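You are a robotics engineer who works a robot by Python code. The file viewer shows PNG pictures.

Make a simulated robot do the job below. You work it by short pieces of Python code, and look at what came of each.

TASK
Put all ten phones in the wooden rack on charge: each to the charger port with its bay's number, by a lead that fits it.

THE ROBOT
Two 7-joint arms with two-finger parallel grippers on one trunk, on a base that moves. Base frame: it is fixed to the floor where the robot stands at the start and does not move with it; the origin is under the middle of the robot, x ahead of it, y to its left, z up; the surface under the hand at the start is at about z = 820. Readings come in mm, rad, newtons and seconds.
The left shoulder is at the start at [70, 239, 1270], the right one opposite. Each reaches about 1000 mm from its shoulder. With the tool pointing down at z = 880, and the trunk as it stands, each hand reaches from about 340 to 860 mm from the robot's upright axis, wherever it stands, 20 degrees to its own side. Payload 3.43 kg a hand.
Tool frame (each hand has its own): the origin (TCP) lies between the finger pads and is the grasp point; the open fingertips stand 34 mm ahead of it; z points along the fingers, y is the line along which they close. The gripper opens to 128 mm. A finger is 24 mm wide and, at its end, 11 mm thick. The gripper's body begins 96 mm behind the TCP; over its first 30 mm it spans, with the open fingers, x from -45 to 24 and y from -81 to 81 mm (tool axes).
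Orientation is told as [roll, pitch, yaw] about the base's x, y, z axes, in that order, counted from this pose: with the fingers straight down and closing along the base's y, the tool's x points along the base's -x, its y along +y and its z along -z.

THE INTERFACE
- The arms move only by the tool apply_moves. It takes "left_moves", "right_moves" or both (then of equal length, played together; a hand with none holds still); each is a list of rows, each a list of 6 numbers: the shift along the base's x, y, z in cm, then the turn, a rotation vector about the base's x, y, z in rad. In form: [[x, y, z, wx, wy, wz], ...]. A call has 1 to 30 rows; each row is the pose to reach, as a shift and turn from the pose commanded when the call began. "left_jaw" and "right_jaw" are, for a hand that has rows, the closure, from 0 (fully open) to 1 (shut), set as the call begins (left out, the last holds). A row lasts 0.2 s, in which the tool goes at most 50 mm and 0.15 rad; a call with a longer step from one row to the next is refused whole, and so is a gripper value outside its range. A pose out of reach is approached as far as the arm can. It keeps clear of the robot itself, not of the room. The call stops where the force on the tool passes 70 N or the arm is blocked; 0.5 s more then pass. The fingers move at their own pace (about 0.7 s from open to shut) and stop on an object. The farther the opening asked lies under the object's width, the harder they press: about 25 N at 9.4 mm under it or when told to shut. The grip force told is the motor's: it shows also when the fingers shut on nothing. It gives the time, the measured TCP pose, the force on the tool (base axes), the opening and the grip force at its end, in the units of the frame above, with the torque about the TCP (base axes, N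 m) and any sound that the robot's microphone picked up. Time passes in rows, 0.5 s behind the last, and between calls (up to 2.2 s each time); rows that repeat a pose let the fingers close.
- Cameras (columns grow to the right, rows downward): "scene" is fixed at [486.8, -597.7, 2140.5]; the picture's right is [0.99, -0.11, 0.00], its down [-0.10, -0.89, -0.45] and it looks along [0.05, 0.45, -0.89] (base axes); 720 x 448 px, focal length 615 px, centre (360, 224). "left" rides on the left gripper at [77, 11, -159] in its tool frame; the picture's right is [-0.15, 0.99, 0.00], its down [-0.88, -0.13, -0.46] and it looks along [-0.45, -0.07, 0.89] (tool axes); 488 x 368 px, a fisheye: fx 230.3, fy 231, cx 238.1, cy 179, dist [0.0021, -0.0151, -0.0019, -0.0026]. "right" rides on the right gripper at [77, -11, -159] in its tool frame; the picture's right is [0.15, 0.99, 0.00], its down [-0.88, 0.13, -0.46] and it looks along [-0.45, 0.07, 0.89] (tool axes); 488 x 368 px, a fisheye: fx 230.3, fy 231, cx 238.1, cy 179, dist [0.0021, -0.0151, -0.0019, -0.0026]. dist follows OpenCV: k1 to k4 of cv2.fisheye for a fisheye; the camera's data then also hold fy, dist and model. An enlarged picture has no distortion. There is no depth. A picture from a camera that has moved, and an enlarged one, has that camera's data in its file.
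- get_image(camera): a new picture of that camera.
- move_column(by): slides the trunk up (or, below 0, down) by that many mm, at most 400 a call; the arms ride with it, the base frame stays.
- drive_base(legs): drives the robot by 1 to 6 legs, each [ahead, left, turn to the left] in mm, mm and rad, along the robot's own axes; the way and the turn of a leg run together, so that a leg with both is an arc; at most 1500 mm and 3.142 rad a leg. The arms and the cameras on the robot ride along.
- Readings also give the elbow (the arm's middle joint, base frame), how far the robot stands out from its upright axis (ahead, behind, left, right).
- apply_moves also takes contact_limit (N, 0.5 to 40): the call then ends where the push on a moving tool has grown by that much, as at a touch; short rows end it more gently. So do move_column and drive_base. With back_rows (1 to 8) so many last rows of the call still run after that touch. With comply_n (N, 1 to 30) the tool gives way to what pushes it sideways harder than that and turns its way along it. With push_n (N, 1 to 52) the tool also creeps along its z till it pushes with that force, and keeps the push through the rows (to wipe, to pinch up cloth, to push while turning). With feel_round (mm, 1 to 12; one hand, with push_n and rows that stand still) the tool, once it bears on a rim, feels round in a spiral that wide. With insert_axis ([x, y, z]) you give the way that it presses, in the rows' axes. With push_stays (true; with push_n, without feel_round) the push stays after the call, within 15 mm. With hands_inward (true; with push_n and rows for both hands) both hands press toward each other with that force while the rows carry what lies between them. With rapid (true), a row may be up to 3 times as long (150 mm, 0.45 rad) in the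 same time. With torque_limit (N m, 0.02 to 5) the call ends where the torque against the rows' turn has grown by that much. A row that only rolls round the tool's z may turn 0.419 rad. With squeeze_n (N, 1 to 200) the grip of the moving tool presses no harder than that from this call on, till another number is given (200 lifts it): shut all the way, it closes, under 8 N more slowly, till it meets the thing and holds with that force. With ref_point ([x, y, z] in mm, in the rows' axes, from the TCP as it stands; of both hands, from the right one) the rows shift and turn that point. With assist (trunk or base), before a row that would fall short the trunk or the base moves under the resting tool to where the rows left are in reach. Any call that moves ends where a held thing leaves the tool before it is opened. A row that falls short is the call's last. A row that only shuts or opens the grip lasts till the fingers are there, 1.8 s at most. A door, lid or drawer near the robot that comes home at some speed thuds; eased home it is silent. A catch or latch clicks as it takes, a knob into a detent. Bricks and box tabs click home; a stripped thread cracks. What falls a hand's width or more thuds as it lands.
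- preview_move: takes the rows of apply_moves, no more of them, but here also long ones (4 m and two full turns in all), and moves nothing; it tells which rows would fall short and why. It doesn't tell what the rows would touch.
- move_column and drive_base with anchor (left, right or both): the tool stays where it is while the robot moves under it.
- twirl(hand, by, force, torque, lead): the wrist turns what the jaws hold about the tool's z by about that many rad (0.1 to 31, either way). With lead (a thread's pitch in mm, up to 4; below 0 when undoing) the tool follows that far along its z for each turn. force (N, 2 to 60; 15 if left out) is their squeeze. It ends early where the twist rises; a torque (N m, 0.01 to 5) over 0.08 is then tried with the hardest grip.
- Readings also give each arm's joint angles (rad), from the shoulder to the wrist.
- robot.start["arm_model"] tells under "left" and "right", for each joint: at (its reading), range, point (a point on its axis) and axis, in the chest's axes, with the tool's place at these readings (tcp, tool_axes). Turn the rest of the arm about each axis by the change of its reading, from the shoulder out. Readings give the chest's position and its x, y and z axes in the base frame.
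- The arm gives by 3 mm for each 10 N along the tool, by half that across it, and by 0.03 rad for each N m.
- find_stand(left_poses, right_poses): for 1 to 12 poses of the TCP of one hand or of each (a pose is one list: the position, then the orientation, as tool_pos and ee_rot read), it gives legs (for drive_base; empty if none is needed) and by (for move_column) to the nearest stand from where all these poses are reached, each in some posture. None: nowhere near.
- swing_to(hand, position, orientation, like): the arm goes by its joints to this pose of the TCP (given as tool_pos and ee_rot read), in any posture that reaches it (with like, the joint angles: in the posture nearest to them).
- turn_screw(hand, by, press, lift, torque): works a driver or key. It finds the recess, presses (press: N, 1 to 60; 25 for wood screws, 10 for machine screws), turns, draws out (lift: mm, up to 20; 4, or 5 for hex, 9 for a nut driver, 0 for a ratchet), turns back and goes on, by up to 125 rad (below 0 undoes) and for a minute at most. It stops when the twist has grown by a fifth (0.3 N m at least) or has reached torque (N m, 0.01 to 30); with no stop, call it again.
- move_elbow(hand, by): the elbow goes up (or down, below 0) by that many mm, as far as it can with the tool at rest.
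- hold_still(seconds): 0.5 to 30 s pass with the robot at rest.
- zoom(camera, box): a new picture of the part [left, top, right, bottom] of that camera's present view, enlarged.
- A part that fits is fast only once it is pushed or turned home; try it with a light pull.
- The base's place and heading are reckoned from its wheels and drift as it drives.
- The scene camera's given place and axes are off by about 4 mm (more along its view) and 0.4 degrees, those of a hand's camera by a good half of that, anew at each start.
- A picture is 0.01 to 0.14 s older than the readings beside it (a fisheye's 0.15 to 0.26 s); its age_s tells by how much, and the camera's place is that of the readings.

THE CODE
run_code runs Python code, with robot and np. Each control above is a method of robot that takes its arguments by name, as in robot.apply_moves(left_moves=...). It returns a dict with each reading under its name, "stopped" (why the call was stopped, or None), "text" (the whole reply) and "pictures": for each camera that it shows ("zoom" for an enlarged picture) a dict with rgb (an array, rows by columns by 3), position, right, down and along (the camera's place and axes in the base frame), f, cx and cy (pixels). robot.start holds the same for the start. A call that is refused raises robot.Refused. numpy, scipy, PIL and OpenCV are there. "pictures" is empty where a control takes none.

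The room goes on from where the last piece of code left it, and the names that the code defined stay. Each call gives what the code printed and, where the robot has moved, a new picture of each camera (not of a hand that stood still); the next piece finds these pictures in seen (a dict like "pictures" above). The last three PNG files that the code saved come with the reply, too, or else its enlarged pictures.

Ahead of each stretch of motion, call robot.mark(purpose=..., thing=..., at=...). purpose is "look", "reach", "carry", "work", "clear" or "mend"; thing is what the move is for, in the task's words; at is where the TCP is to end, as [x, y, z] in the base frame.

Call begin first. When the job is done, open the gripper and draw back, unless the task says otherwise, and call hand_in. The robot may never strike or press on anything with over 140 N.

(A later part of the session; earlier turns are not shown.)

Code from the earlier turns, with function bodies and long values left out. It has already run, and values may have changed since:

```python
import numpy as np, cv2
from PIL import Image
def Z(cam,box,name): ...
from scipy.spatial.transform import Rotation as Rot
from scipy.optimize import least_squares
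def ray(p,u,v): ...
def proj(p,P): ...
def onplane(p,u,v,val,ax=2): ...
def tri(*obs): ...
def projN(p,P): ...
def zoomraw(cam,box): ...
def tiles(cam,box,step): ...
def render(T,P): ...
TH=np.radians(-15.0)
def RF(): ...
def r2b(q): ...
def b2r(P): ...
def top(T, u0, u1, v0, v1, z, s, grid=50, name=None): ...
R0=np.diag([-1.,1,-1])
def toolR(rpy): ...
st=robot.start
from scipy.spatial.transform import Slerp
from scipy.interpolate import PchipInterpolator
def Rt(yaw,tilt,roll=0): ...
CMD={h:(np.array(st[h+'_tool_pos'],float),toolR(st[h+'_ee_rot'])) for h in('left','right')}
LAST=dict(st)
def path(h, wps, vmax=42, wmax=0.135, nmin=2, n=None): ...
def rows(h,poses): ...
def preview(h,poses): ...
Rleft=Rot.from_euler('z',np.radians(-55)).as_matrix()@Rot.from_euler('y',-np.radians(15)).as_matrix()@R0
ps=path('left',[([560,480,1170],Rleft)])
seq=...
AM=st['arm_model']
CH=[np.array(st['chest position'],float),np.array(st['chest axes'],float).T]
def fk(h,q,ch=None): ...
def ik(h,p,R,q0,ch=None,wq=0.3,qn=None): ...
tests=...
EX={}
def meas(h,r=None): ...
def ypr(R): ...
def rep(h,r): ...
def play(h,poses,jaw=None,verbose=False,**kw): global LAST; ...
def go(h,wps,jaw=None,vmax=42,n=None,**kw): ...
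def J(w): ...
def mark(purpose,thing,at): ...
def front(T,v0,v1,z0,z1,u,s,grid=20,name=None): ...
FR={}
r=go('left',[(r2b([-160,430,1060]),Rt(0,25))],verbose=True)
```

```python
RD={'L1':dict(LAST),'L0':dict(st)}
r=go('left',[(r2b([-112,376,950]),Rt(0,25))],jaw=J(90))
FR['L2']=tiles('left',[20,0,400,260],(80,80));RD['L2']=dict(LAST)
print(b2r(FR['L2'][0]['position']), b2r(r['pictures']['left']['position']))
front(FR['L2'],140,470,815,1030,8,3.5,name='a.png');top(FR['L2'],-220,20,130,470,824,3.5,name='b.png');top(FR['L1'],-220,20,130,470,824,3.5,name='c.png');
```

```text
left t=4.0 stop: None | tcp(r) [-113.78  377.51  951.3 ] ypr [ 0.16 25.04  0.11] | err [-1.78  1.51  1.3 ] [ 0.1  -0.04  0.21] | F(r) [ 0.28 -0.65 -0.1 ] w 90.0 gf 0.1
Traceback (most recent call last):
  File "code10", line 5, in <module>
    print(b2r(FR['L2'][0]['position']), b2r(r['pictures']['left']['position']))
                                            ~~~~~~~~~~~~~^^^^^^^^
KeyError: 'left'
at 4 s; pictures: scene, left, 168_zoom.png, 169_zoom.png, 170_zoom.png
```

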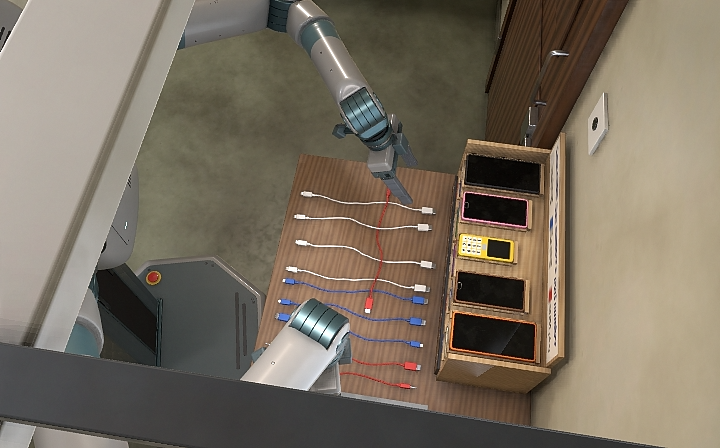

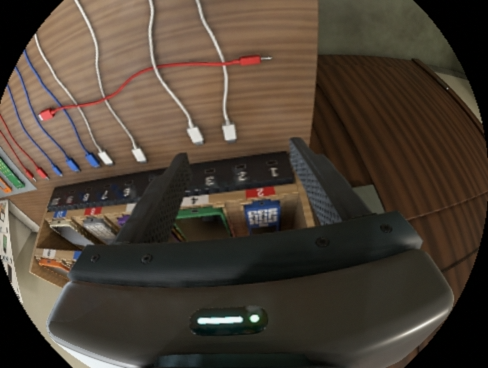

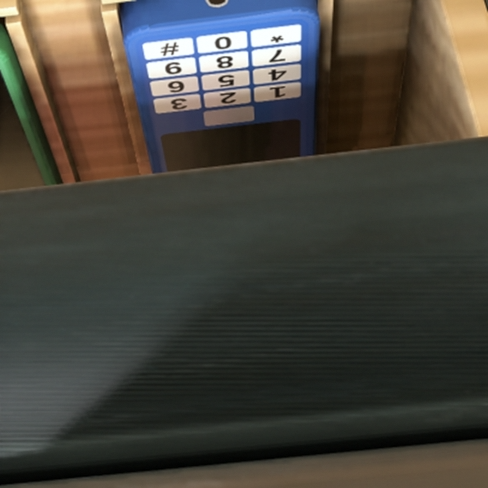

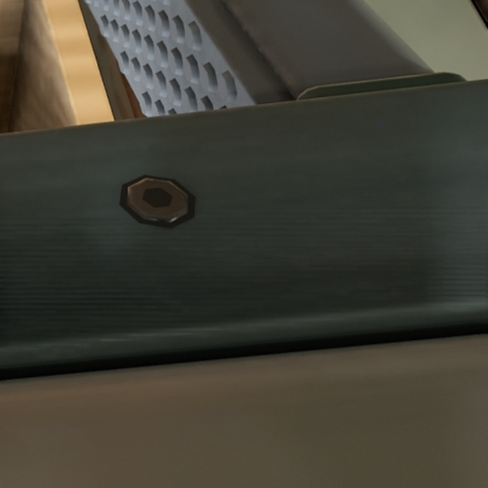

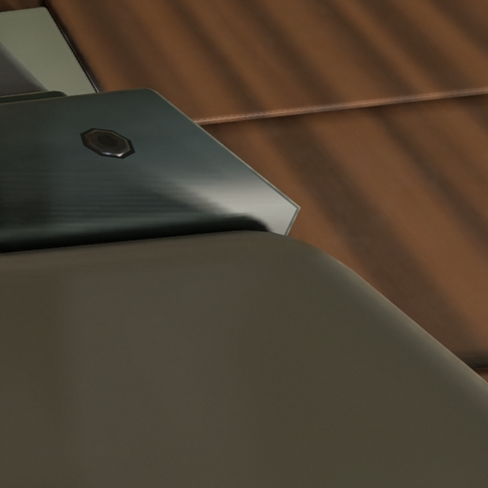

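```python
for k in('L0','L1','L2'):
    p,R=meas('left',RD[k]);print(k,b2r(FR[k][0]['position']),b2r(FR[k][-1]['position']),b2r(p+R@EX['left'][0]))
front(FR['L2'],140,470,815,1030,8,3.5,name='a.png');top(FR['L2'],-220,20,130,470,824,3.5,name='b.png');top(FR['L1'],-220,20,130,470,824,3.5,name='c.png');
```

```text
L0 [-174.35  483.76 1339.7 ] [-174.35  483.76 1339.7 ] [-174.35  483.76 1339.7 ]
L1 [-296.88  444.2  1171.1 ] [-296.88  444.2  1171.1 ] [-297.45  443.64 1170.05]
L2 [-251.13  389.37 1062.2 ] [-251.13  389.37 1062.2 ] [-248.87  388.95 1062.1 ]
at 4 s; pictures: a.png, b.png, c.png
```

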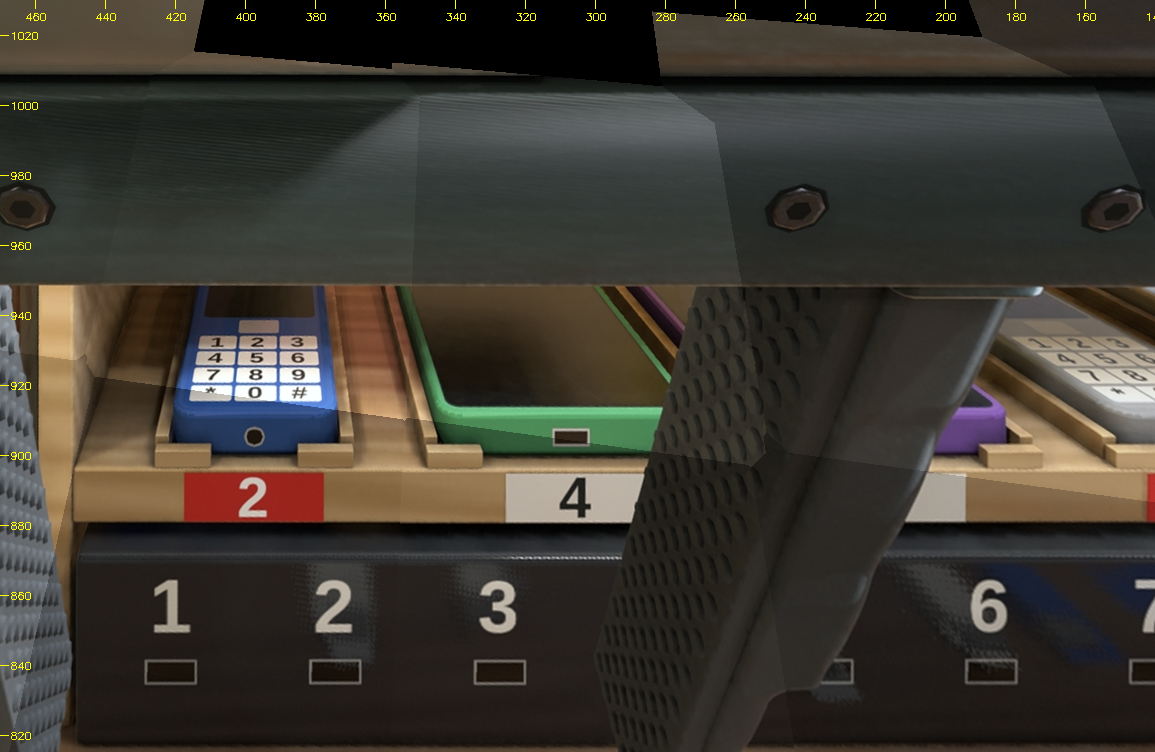

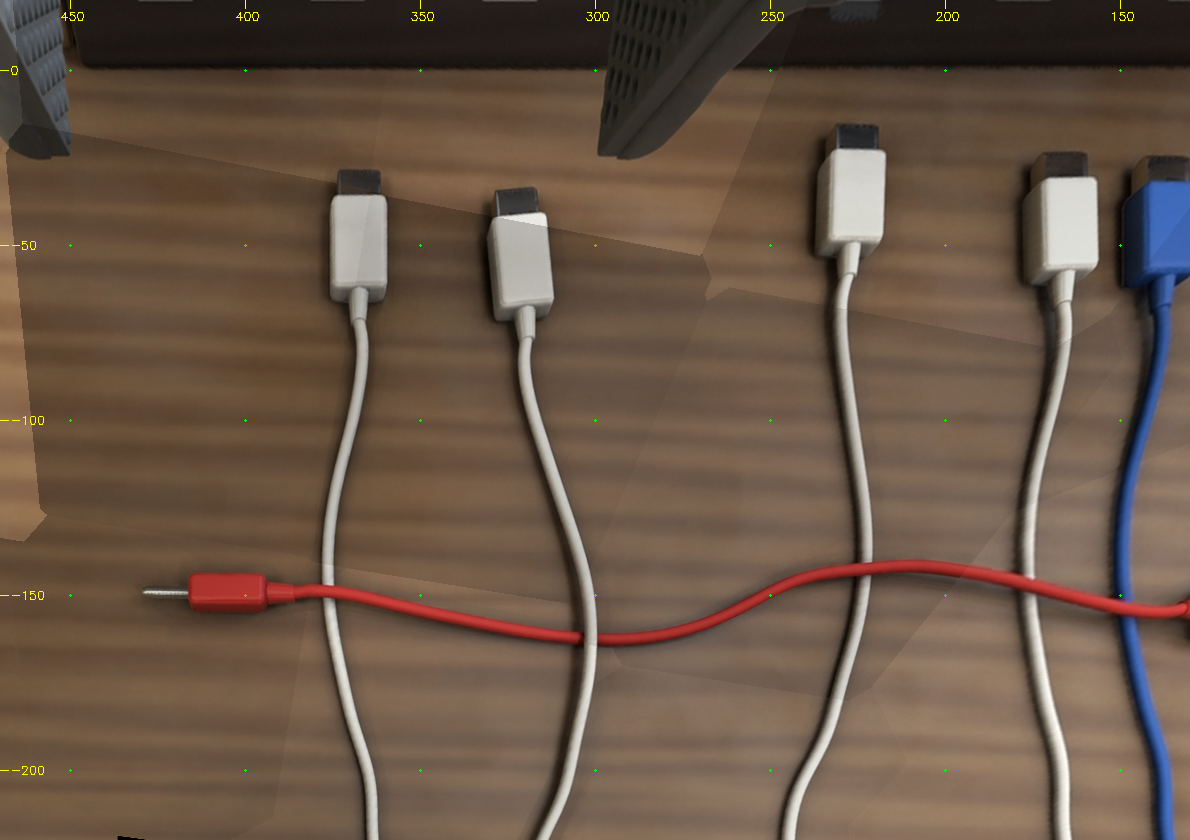

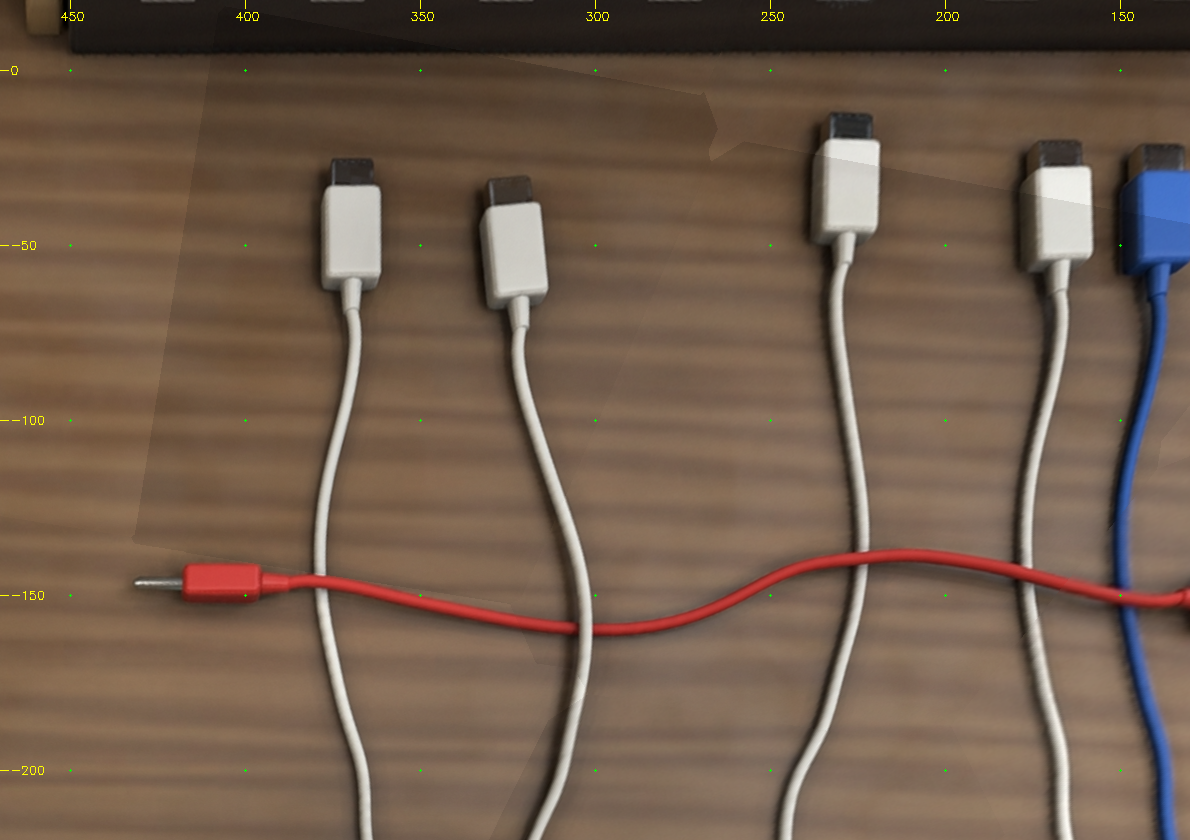

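```python
r=robot.get_image(camera='left');print(r.keys(),r['text']);print(b2r(r['pictures']['left']['position']))
r=robot.hold_still(seconds=0.5);rep('left',r);p,R=meas('left',r);print(b2r(p+R@EX['left'][0]), r['chest position'])
z=zoomraw('left',[200,100,280,180]);print(b2r(z['position']),R.T@(z['position']-p),[R.T@z[k] for k in('right','down','along')])
def camR(p): 
    M=np.array([p[k] for k in('right','down','along')]).T;u,_,vt=np.linalg.svd(M);return u@vt
def view(T,d,fov,n=500,f=None):
    # virtual pinhole view about direction d (base frame) from the frame's camera
    p=T[0];d=np.array(d,float);d/=np.linalg.norm(d);ex=p['right']-d*(p['right']@d);ex/=np.linalg.norm(ex);ey=np.cross(d,ex)
    f=n/2/np.tan(np.radians(fov/2));g=(np.arange(n)+.5-n/2)/f;X,Y=np.meshgrid(g,g)
    im=render(T,p['position']+200*(X[...,None]*ex+Y[...,None]*ey+d))
    return dict(rgb=im,position=p['position'],right=ex,down=ey,along=d,f=f,cx=n/2,cy=n/2)
def toolpose(h,p):
    Rc=camR(p);R=Rc@EX[h][1].T;return p['position']-R@EX[h][0],R
FV={}
ims=[]
for k,w in(('L1',128),('L2',90)):
    pt,R=toolpose('left',FR[k][0]);row=[]
    for s in(-1,1):
        FV[k,s]=view(FR[k],pt+R@[0,s*w/2,30]-FR[k][0]['position'],14,450);row.append(FV[k,s]['rgb'])
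    ims.append(np.hstack(row))
Image.fromarray(np.vstack(ims)).save('a.png')
```

```text
dict_keys(['stopped', 'text', 'taken', 'pictures']) taken
[-251.13  389.37 1062.2 ]
left t=4.5 stop: None | tcp(r) [-113.73  377.32  951.1 ] ypr [ 0.27 25.1   0.11] | err [-1.73  1.32  1.1 ] [ 0.1  -0.1   0.32] | F(r) [0.53 0.35 0.6 ] w 90.0 gf 0.0
[-248.95  388.48 1061.77] [4.5, -0.2, 1266.3]
[-251.11  389.27 1062.  ] [  77.32   12.93 -158.65] [array([-0.15,  0.99,  0.  ]), array([-0.88, -0.13, -0.46]), array([-0.45, -0.07,  0.89])]
at 5 s; pictures: scene, a.png
```

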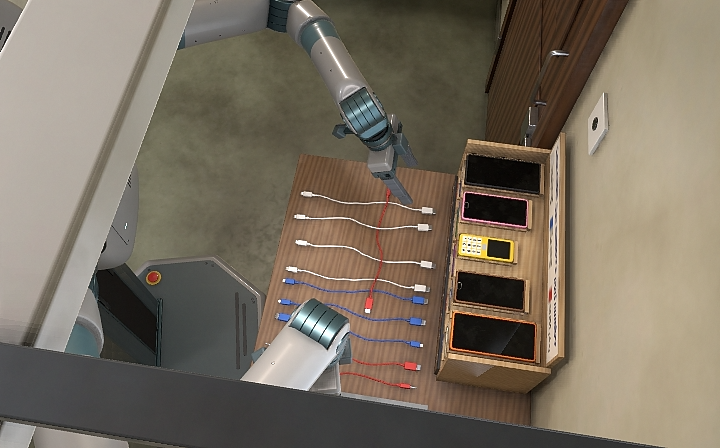

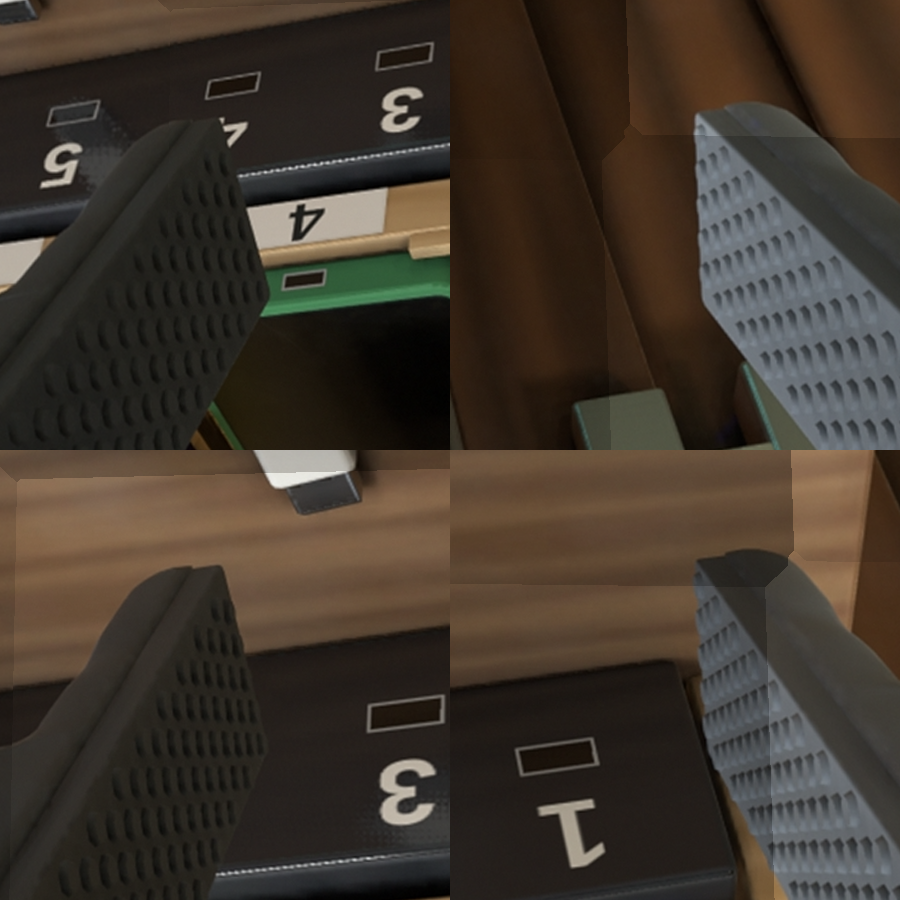

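```python
def camray(p,u,v):
    o,d=ray(p,u,v);return camR(FRAME_OF(p)).T@d
FO=[]  # (w,s,xs,camera-frame ray)
def addf(k,w,s,rear,frontc,L=FO):
    Rc=camR(FR[k][0])
    for xs,uv in((1,rear),(-1,frontc)):
        if uv is not None: L.append((w,s,xs,Rc.T@ray(FV[k,s],*uv)[1]))
addf('L1',128,-1,(218,118),(270,297));addf('L1',128,1,(245,113),(253,301))
addf('L2',90,-1,(221,116),(267,297));addf('L2',90,1,(245,109),(255,290))
def fitf(h,L,sr=0.25):
    t0,Rc0=EX[h];u,_,vt=np.linalg.svd(Rc0);Rc0=u@vt
    def f(x):
        Rc=Rot.from_rotvec(np.radians(x[3:6])).as_matrix()@Rc0;t=x[:3];e=[]
        for w,s,xs,d in L:
            P=np.array([xs*x[6],s*(w/2+x[7]),34])-t;dd=Rc@d;e+=list((P-dd*(P@dd))/0.15)
        return np.r_[e,x[3:6]/sr,x[7]/0.5,(x[:3]-t0)/5]
    s=least_squares(f,np.r_[t0,0,0,0,11.5,0]);print(s.x,'rms',np.sqrt(np.mean(s.fun[:-7]**2))*0.15)
    return s.x[:3],Rot.from_rotvec(np.radians(s.x[3:6])).as_matrix()@Rc0
fitf('left',FO);fitf('left',FO,2);
def gray(im): return cv2.cvtColor(im,cv2.COLOR_RGB2GRAY).astype(np.float32)
def match(A,B,pts,hw=20,sr=40,thr=0.8):
    out={}
    for i,(x,y) in enumerate(pts):
        x=int(x);y=int(y)
        if x<hw or y<hw or x>=A.shape[1]-hw or y>=A.shape[0]-hw: continue
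        t=A[y-hw:y+hw+1,x-hw:x+hw+1];x0=max(x-hw-sr,0);y0=max(y-hw-sr,0)
        w=B[y0:y+hw+sr+1,x0:x+hw+sr+1];c=cv2.matchTemplate(w,t,cv2.TM_CCOEFF_NORMED)
        _,m,_,(a,b)=cv2.minMaxLoc(c)
        if m<thr or a==0 or b==0 or a==c.shape[1]-1 or b==c.shape[0]-1: continue
        da=(c[b,a-1]-c[b,a+1])/(2*(c[b,a-1]-2*m+c[b,a+1]));db=(c[b-1,a]-c[b+1,a])/(2*(c[b-1,a]-2*m+c[b+1,a]))
        out[i]=(x0+a+hw+da,y0+b+hw+db,m)
    return out
OBS={}
def gather(ref,others,kind,box,lev,s=3.5,n=80,tag='',hw=18,thr=0.85,sr=35):
    fn=top if kind=='top' else front
    ims={k:gray(fn(FR[k],*box,lev,s,grid=0)) for k in[ref]+others}
    def P(x,y):
        if kind=='top': return r2b([box[1]-(y+.5)/s,box[3]-(x+.5)/s,lev])
        return r2b([lev,box[1]-(x+.5)/s,box[3]-(y+.5)/s])
    pts=cv2.goodFeaturesToTrack(cv2.GaussianBlur(ims[ref],(0,0),1.5),n,0.02,25,blockSize=15)[:,0].astype(int)
    for k in others:
        m=match(ims[ref],ims[k],pts,hw,sr,thr);print(kind,k,len(m),end='; ')
        for i,(x,y,c) in m.items():
            key=(kind+tag,ref,i);OBS.setdefault(key,{})
            for kk,PP in((ref,P(*pts[i])),(k,P(x,y))):
                d=PP-FR[kk][0]['position'];OBS[key][kk]=camR(FR[kk][0]).T@d/np.linalg.norm(d)
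gather('L1',['L0','L2'],'top',(-300,0,-80,450),824)
gather('L1',['L0','L2'],'front',(-20,450,825,876),3,tag='bar')
gather('L1',['L0','L2'],'front',(-20,450,878,1000),10,tag='sh')
from scipy.sparse import lil_matrix
def BA(frames,sp=1.0,sr=0.2):
    keys=[k for k,o in OBS.items() if sum(f in o for f in frames)>=2]
    C0={k:(FR[k][0]['position'],camR(FR[k][0])) for k in frames}
    def poses(x):
        return {k:(C0[k][0]+x[6+6*i:9+6*i]+C0[k][1]@x[:3],Rot.from_rotvec(np.radians(x[9+6*i:12+6*i])).as_matrix()@C0[k][1]@Rot.from_rotvec(np.radians(x[3:6])).as_matrix()) for i,k in enumerate(frames)}
    M=np.array([[f in OBS[k] for f in frames] for k in keys]);D=np.array([[OBS[k].get(f,[0,0,1.]) for f in frames] for k in keys])
    def solve(x):
        C=poses(x);o=np.array([C[f][0] for f in frames]);d=np.einsum('fij,kfj->kfi',np.array([C[f][1] for f in frames]),D)
        Q=(np.eye(3)-d[...,None]*d[...,None,:])*M[...,None,None]
        X=np.linalg.solve(Q.sum(1),np.einsum('kfij,fj->ki',Q,o)[...,None])[...,0]
        v=X[:,None]-o;e=np.einsum('kfij,kfj->kfi',Q,v)/np.linalg.norm(v,axis=-1,keepdims=True)
        return X,e
    def f(x):
        e=solve(x)[1][M]/0.0004;n=np.linalg.norm(e,axis=1,keepdims=True);e=e*np.sqrt(np.log1p(n**2))/np.maximum(n,1e-9)
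        return np.r_[e.ravel(),x[:3]/2.5,x[3:6]/0.25,(x[6:].reshape(-1,6)/([sp]*3+[sr]*3)).ravel()]
    def f0(x):
        e=solve(x)[1][M]/0.002;n=np.linalg.norm(e,axis=1,keepdims=True);e=e*np.sqrt(np.log1p(n**2))/np.maximum(n,1e-9)
        return np.r_[e.ravel(),x[:3]/2.5,x[3:6]/0.25,(x[6:].reshape(-1,6)/([sp]*3+[sr]*3)).ravel()]
    s=least_squares(f0,np.zeros(6+6*len(frames)));s=least_squares(f,s.x)
    X,e=solve(s.x);print('\n',s.x.reshape(-1,6),'median mrad',np.median(np.linalg.norm(e[M],axis=1))*1e3)
    return poses(s.x),dict(zip(keys,X)),dict(zip(keys,np.linalg.norm(e,axis=2).max(1)))
C,X,E=BA(['L0','L1','L2'])
for t in('top','frontbar','frontsh'):
    print(t);print(np.array([np.r_[b2r(X[k]),len(OBS[k])] for k in X if k[0]==t and E[k]<0.001]))
```

```text
[  74.27    8.95 -154.62   -0.11   -0.05    0.07   11.39    0.4 ] rms 0.2386633955113153
[  75.8     8.07 -154.08   -0.33   -0.51   -0.01   11.42    0.4 ] rms 0.23647071691214272
top L0 46; top L2 77; front L0 0; front L2 36; front L0 13; front L2 22; 
 [[ 0.29 -0.14  0.47  0.19 -0.18  0.04]
 [-0.1   0.45  0.16  0.02 -0.05  0.09]
 [-1.13 -0.67 -0.56  0.01  0.04 -0.14]
 [ 1.23  0.22  0.4   0.03  0.14 -0.05]] median mrad 0.14944725350963206
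top
[[-152.25   96.07  823.98    3.  ]
 [ -42.35  -57.49  823.16    3.  ]
 [ -60.98  169.27  825.02    3.  ]
 [ -57.51  159.31  824.46    3.  ]
 [ -66.88  325.17  823.51    3.  ]
 [ -49.95  232.69  824.97    3.  ]
 [ -32.51  -10.78  823.01    3.  ]
 [ -29.74  -58.81  821.79    3.  ]
 [ -55.16   87.55  820.27    3.  ]
 [ -51.61   34.86  820.36    3.  ]
 [ -60.38  -17.11  823.76    3.  ]
 [ -63.15  -56.35  824.25    3.  ]
 [ -57.9    -9.3   823.5     3.  ]
 [ -55.25  138.54  820.28    3.  ]
 [ -68.04  -14.74  822.77    3.  ]
 [ -72.49  -59.85  822.31    3.  ]
 [ -53.92   39.67  817.45    3.  ]
 [ -57.81   -8.27  817.76    3.  ]
 [-283.74   -7.18  816.72    2.  ]
 [-132.28   77.77  816.04    3.  ]
 [ -68.82  316.41  824.2     2.  ]
 [ -51.78  223.62  824.77    2.  ]
 [-144.21  171.78  818.22    2.  ]
 [ -63.49  363.35  823.39    2.  ]
 [-149.95  376.53  820.18    2.  ]
 [-139.34  219.7   817.97    2.  ]
 [-152.79  121.69  823.51    2.  ]
 [-164.01  296.19  821.07    2.  ]
 [-147.46  144.11  816.65    2.  ]
 [-148.89  416.23  824.21    2.  ]
 [-148.54  430.62  821.      2.  ]
 [ -60.25   82.65  823.04    2.  ]
 [ -61.17  133.7   823.93    2.  ]
 [-150.12  393.2   826.11    2.  ]
 [ -75.98  319.15  823.      2.  ]
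 [ -32.08  -19.64  823.41    2.  ]
 [ -66.58  164.24  821.93    2.  ]
 [-155.18  142.31  816.87    2.  ]
 [ -18.29  229.52  823.54    2.  ]
 [-153.95  129.4   822.24    2.  ]
 [ -19.29  221.17  824.37    2.  ]
 [ -34.76  328.69  821.09    2.  ]
 [-146.37  215.55  818.66    2.  ]
 [ -25.92   91.64  817.52    2.  ]
 [ -29.42  371.31  822.09    2.  ]
 [ -29.65  362.67  822.09    2.  ]
 [ -28.04  131.55  823.32    2.  ]
 [ -26.15  160.99  823.36    2.  ]
 [ -25.93  142.69  818.25    2.  ]
 [ -42.23  168.81  823.2     2.  ]
 [-146.08  224.55  816.88    2.  ]
 [-157.52  168.88  821.67    2.  ]]
frontbar
[[  4.3  139.39 863.91   2.  ]
 [  5.09 420.18 863.78   2.  ]
 [  4.77  96.2  860.61   2.  ]
 [  4.88 325.34 857.74   2.  ]
 [  4.52 189.35 856.92   2.  ]
 [  4.95 420.16 852.3    2.  ]
 [  4.31 373.96 862.03   2.  ]
 [  4.22 378.01 852.57   2.  ]
 [  4.42  50.09 860.77   2.  ]
 [  4.83 143.8  850.85   2.  ]
 [  5.04 331.67 861.99   2.  ]
 [  4.96 331.97 853.33   2.  ]
 [  4.65   8.48 863.     2.  ]
 [  3.97  -1.7  861.3    2.  ]
 [  3.92 368.84 852.52   2.  ]
 [  4.51  -2.26 853.43   2.  ]
 [  4.39  53.31 853.51   2.  ]
 [  4.89  98.94 852.31   2.  ]
 [  4.43   8.71 852.69   2.  ]
 [  4.53 425.97 841.72   2.  ]
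 [  3.82 379.82 842.53   2.  ]
 [  4.55 333.26 841.53   2.  ]
 [  4.55 414.68 841.65   2.  ]
 [  3.97 368.22 842.02   2.  ]
 [  4.58 321.63 841.45   2.  ]
 [  4.49 194.29 841.52   2.  ]
 [  4.44 229.25 841.74   2.  ]
 [  4.13 148.24 841.69   2.  ]
 [  4.43 101.17 841.42   2.  ]
 [  4.36 183.   841.31   2.  ]
 [  3.54 137.12 837.9    2.  ]
 [  4.34  89.86 841.17   2.  ]
 [  4.57  54.8  841.08   2.  ]
 [  3.69  45.62 840.2    2.  ]
 [  3.95   7.56 838.6    2.  ]
 [  3.7   -0.6  839.39   2.  ]]
frontsh
[[  9.87 117.7  969.92   2.  ]
 [  9.99  22.55 888.35   3.  ]
 [  9.78  22.52 881.28   2.  ]
 [ 10.1   26.91 967.43   3.  ]
 [ 10.2   31.53 888.49   3.  ]
 [  9.72  31.64 881.36   2.  ]
 [ 12.26 425.22 978.7    2.  ]
 [ 13.42 301.46 981.21   2.  ]
 [ 14.01  30.4  899.39   3.  ]
 [ 14.05  22.95 899.64   3.  ]
 [  9.73 286.03 971.03   2.  ]
 [ 10.72 303.29 888.76   2.  ]
 [  9.88 396.47 888.43   2.  ]
 [ 14.86 342.74 899.25   2.  ]
 [ 14.68 373.14 899.61   2.  ]
 [ 16.3  420.6  898.17   2.  ]
 [ 13.09 382.98 897.33   2.  ]
 [ 15.14 118.42 899.03   2.  ]
 [ 14.21 397.01 900.27   2.  ]
 [ 16.19 144.07 897.36   2.  ]
 [ 15.39 174.16 898.78   2.  ]
 [ 14.61 308.89 899.62   2.  ]
 [ 13.84 332.37 896.5    2.  ]
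 [ 14.29 182.8  896.18   2.  ]
 [ 15.58  94.99 898.44   2.  ]
 [ 13.66 411.43 897.19   2.  ]]
at 5 s; pictures: none, as the robot has not moved
```

```python
def setpose(T,pos,Rc):
    for p in T:
        if 'g' not in p: p['g']=(p['position'].copy(),camR(p))
        p['position']=np.array(pos,float);p['right'],p['down'],p['along']=Rc[:,0].copy(),Rc[:,1].copy(),Rc[:,2].copy()
for k in C: setpose(FR[k],*C[k])
a=[front(FR[k],-30,455,812,880,4.4,2.6,grid=0) for k in('L0','L1','L2')]
Image.fromarray(np.vstack(a)).save('a.png')
a=[front(FR[k],-30,455,875,1000,14,2.6,grid=0) for k in('L0','L1','L2')]
Image.fromarray(np.vstack(a)).save('b.png')
def strip(T,items,u,hw=12,hh=7,s=10):
    out=[]
    for v,z in items:
        im=front(T,v-hw,v+hw,z-hh,z+hh,u,s,grid=0);h,w=im.shape[:2]
        cv2.line(im,(w//2,0),(w//2,h),(0,255,0),1);cv2.line(im,(0,h//2),(w,h//2),(0,255,0),1);out.append(im)
    return np.hstack(out)
PV=[420.3-46.3*i for i in range(10)]
Image.fromarray(np.vstack([strip(FR[k],[(v,839.5) for v in PV[j:j+5]],4.4) for j in(0,5) for k in('L1','L2')])).save('c.png')
```

```text
at 5 s; pictures: a.png, b.png, c.png
```

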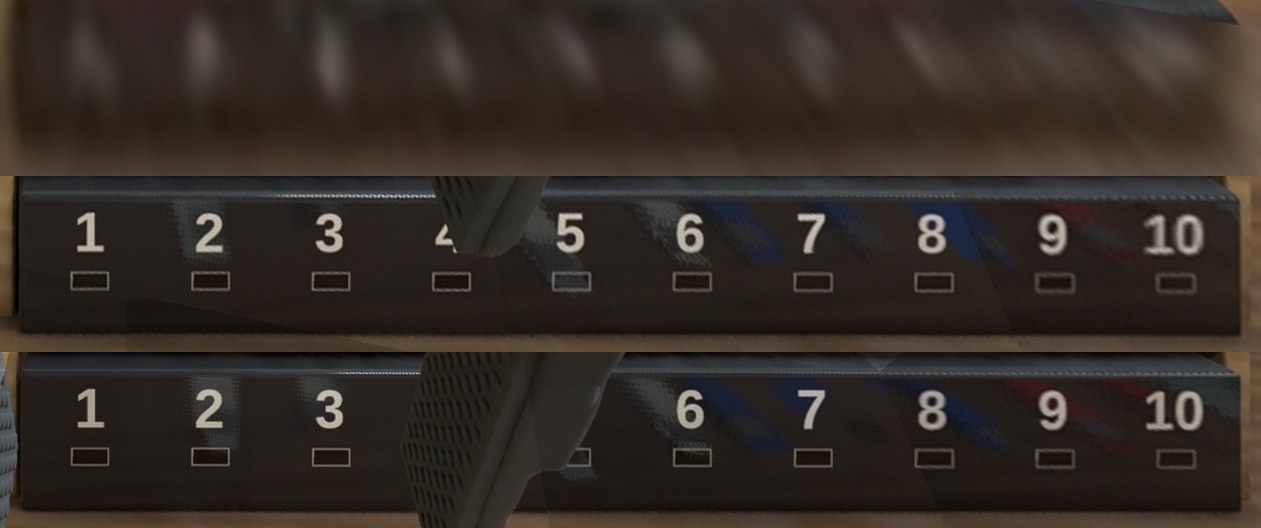

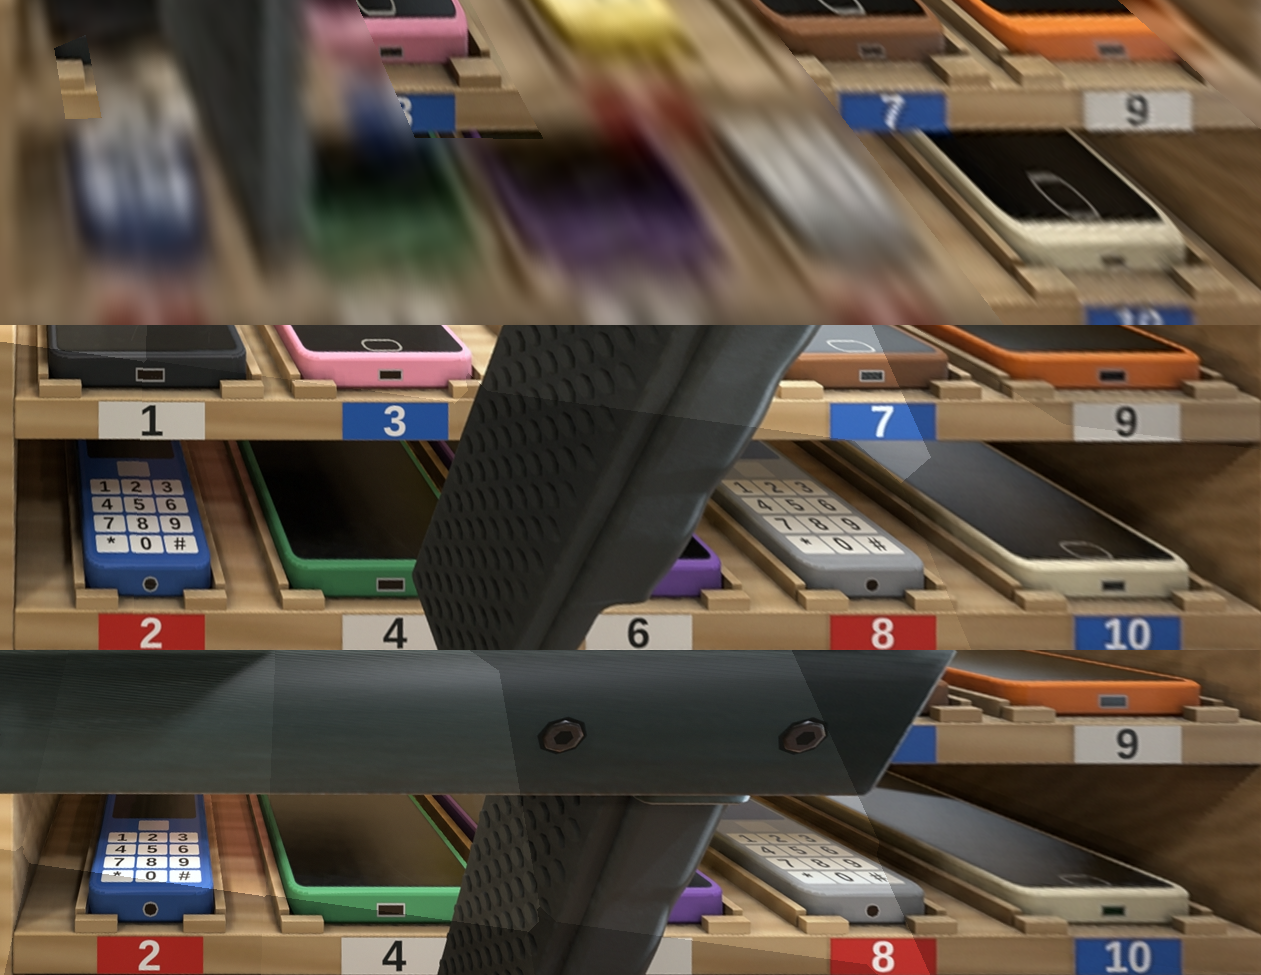

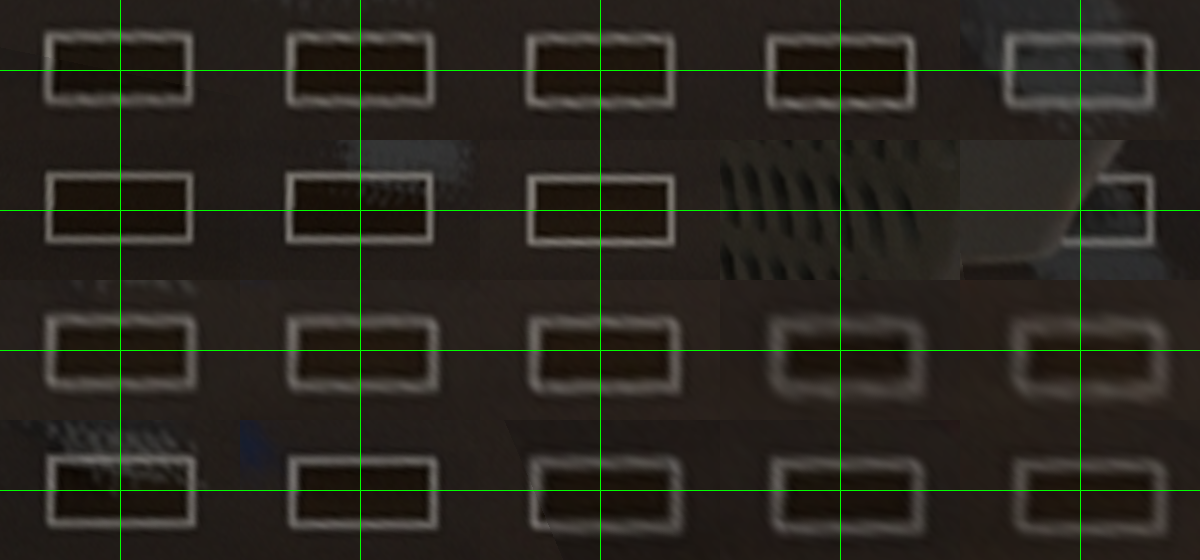

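```python
import time
for z in np.arange(812,823,1.):
    cs=[]
    for box in((-130,-80,240,290),(-130,-80,385,440),(-230,-175,250,290),(-25,-5,250+60,400)):
        a,b=[gray(top(FR[k],*box,z,3,grid=0)) for k in('L1','L2')]
        a,b=[cv2.GaussianBlur(x,(0,0),1.5)-cv2.GaussianBlur(x,(0,0),12) for x in(a,b)]
        cs.append(np.corrcoef(a.ravel(),b.ravel())[0,1])
    print(z,np.array(cs))
def tops(T,u,v,z,hu=30,hv=16,s=10,ang=0):
    a=np.radians(ang);eu=np.array([np.cos(a),np.sin(a),0]);ev=np.array([-np.sin(a),np.cos(a),0])
    vs=hv-(np.arange(int(2*hv*s))+.5)/s;us=hu-(np.arange(int(2*hu*s))+.5)/s
    V,U=np.meshgrid(vs,us);im=render(T,r2b(np.array([u,v,z])+U[...,None]*eu+V[...,None]*ev)).copy()
    return im
Image.fromarray(np.hstack([tops(FR[k],-52,368,z) for z in(824,826) for k in('L1','L2')])).save('a.png')
Image.fromarray(np.hstack([tops(FR[k],-149,408,z,ang=90) for z in(824,826) for k in('L1','L2')])).save('b.png')
```

```text
812.0 [0.97 0.93 0.97 0.69]
813.0 [0.97 0.94 0.98 0.79]
814.0 [0.98 0.94 0.98 0.82]
815.0 [0.98 0.94 0.99 0.86]
816.0 [0.98 0.94 0.99 0.9 ]
817.0 [0.98 0.94 0.99 0.92]
818.0 [0.98 0.94 0.99 0.92]
819.0 [0.98 0.94 0.99 0.95]
820.0 [0.98 0.94 0.98 0.94]
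821.0 [0.98 0.94 0.97 0.9 ]
822.0 [0.98 0.94 0.96 0.85]
at 5 s; pictures: a.png, b.png
```

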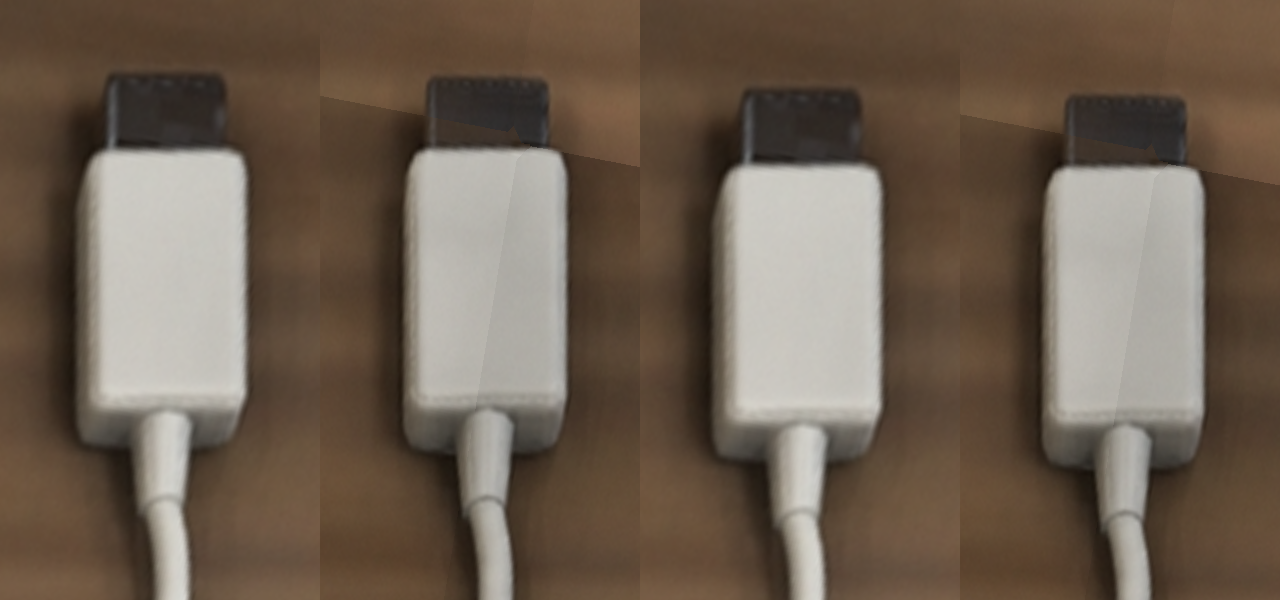

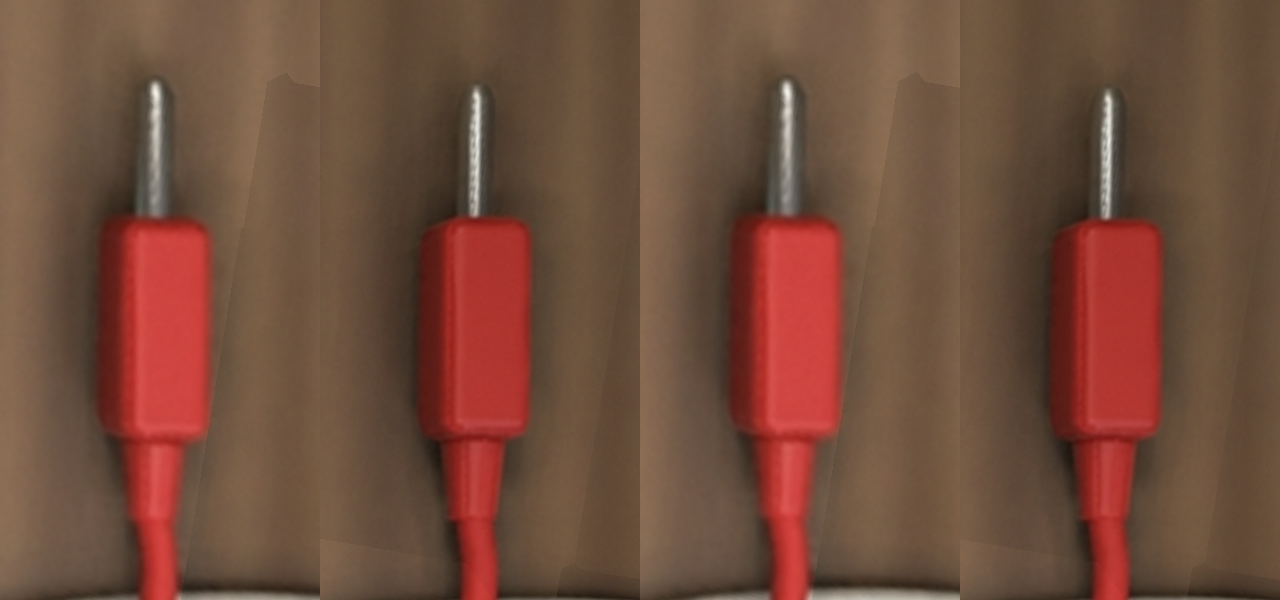

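```python
GT=np.array([11.5,0,34.])
def tcp_for(G,R): return r2b(G)-R@GT
R=Rt(0,25)
r=go('left',[(tcp_for([-70,366,842],R),R)],jaw=J(30))
t0=time.time()
FR['L3']=tiles('left',[20,0,400,260],(80,80));RD['L3']=dict(LAST);print(time.time()-t0)
k='L3';w=r['left_grip_width'];pt,Rr=toolpose('left',FR[k][0]);row=[]
for s in(-1,1):
    FV[k,s]=view(FR[k],pt+Rr@[0,s*w/2,30]-FR[k][0]['position'],14,450);row.append(FV[k,s]['rgb'])
Image.fromarray(np.hstack(row)).save('a.png')
top(FR['L3'],-120,20,290,450,824,6,name='b.png');
```

```text
left t=5.8 stop: None | tcp(r) [-73.13 367.6  876.9 ] ypr [ 0.16 24.81  0.06] | err [ 0.81  1.6  -0.77] [0.05 0.19 0.18] | F(r) [-0.56  0.16 -0.1 ] w 30.0 gf 0.0
16.864769220352173
at 6 s; pictures: scene, left, a.png, b.png
```

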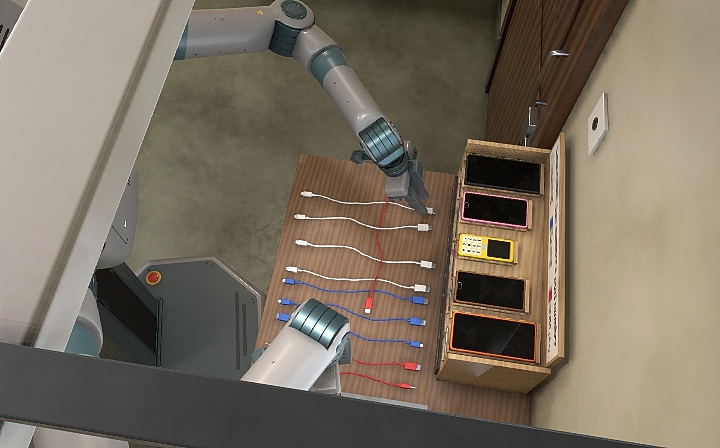

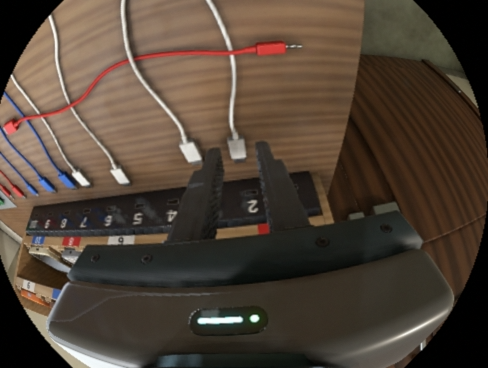

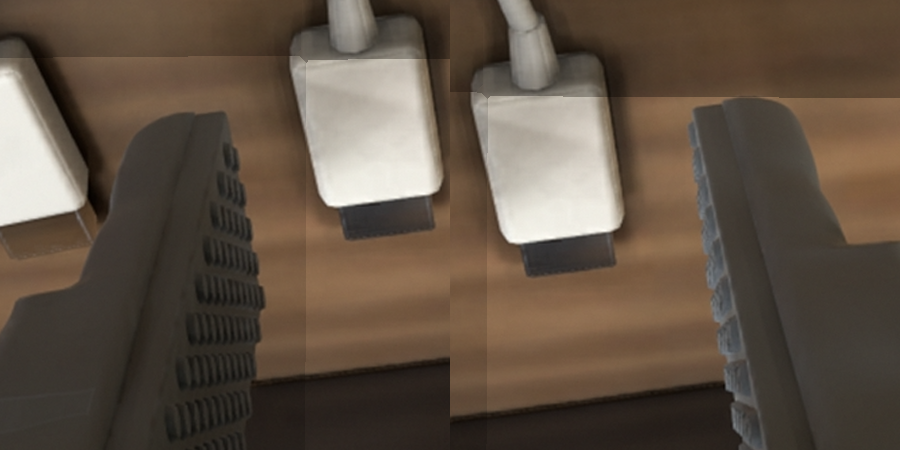

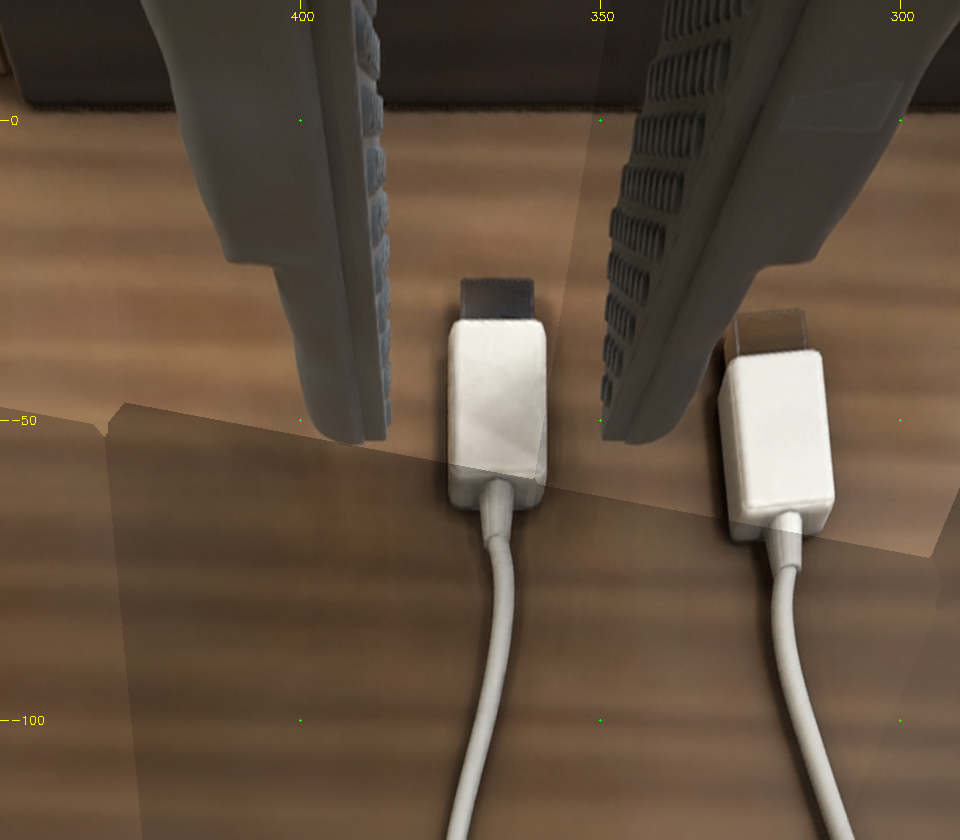

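```python
addf('L3',30,-1,(224,112),None);addf('L3',30,1,(243,109),None)
FC={'left':fitf('left',FO)};fitf('left',FO,2)
gather('L3',['L2','L1'],'top',(-260,0,-80,450),822,thr=0.8)
gather('L3',['L2','L1'],'front',(-20,450,825,876),4.4,tag='bar',thr=0.8)
gather('L3',['L2','L1'],'front',(-20,450,878,900),10,tag='sh',thr=0.8)
def given(T): return T[0]['g'] if 'g' in T[0] else (T[0]['position'],camR(T[0]))
for k in('L0','L1','L2','L3'): setpose(FR[k],*given(FR[k]))
C,X,E=BA(['L0','L1','L2','L3'])
for k in C: setpose(FR[k],*C[k])
for t in('frontbar','frontsh'):
    A=np.array([b2r(X[k]) for k in X if k[0]==t and E[k]<0.001]);print(t,np.median(A[:,0]),np.polyfit(A[:,1],A[:,0],1)*[400,1])
for z in np.arange(814,822,1.):
    cs=[]
    for box in((-130,-80,240,290),(-130,-80,385,440),(-230,-175,250,290),(-130,-80,10,25)):
        a,b=[gray(top(FR[k],*box,z,3,grid=0)) for k in('L1','L3')]
        a,b=[cv2.GaussianBlur(x,(0,0),1.5)-cv2.GaussianBlur(x,(0,0),12) for x in(a,b)]
        cs.append(np.corrcoef(a.ravel(),b.ravel())[0,1]*100)
    print(z,np.array(cs))
Image.fromarray(np.hstack([tops(FR[k],-52,368,z) for z in(824,826) for k in('L1','L3')])).save('a.png')
Image.fromarray(np.vstack([strip(FR[k],[(v,839.5) for v in PV[j:j+5]],4.4) for j in(0,5) for k in('L1','L2','L3')])).save('c.png')
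def vtool(h,T):
    Rc=camR(T[0]);R=Rc@FC[h][1].T;return T[0]['position']-R@FC[h][0],R
p,R=vtool('left',FR['L3']);print(b2r(p),ypr(R),b2r(p+R@GT))
```

```text
[  74.78    9.11 -155.83   -0.09   -0.06    0.08   11.45    0.77] rms 0.21636308112692418
[  76.52    8.79 -155.13   -0.17   -0.59    0.05   11.49    0.76] rms 0.21488771834579734
top L2 55; top L1 52; front L2 27; front L1 32; front L2 6; front L1 7; 
 [[ 0.36 -0.29  0.55  0.14 -0.21  0.04]
 [-0.16  0.45  0.18 -0.01 -0.06  0.09]
 [-1.01 -0.74 -0.7  -0.04  0.   -0.13]
 [ 1.54 -0.01  1.09  0.03  0.17 -0.04]
 [-0.38  0.3  -0.57  0.06 -0.01 -0.02]] median mrad 0.12319712327415037
frontbar 4.464385926370979 [-0.4   4.65]
frontsh 12.34086095242571 [ 1.91 11.38]
814.0 [96.51 86.49 81.21 12.35]
815.0 [97.33 86.96 87.58 15.48]
816.0 [97.94 87.38 92.47 11.69]
817.0 [98.28 87.7  95.79 11.41]
818.0 [98.41 88.08 97.53 10.98]
819.0 [98.29 88.31 97.62 11.64]
820.0 [97.81 88.65 96.3  14.04]
821.0 [97.05 88.93 93.52 18.23]
[-76.5  369.08 878.17] [-0.03 24.64 -0.26] [-72.77 368.92 842.47]
at 6 s; pictures: a.png, c.png
```

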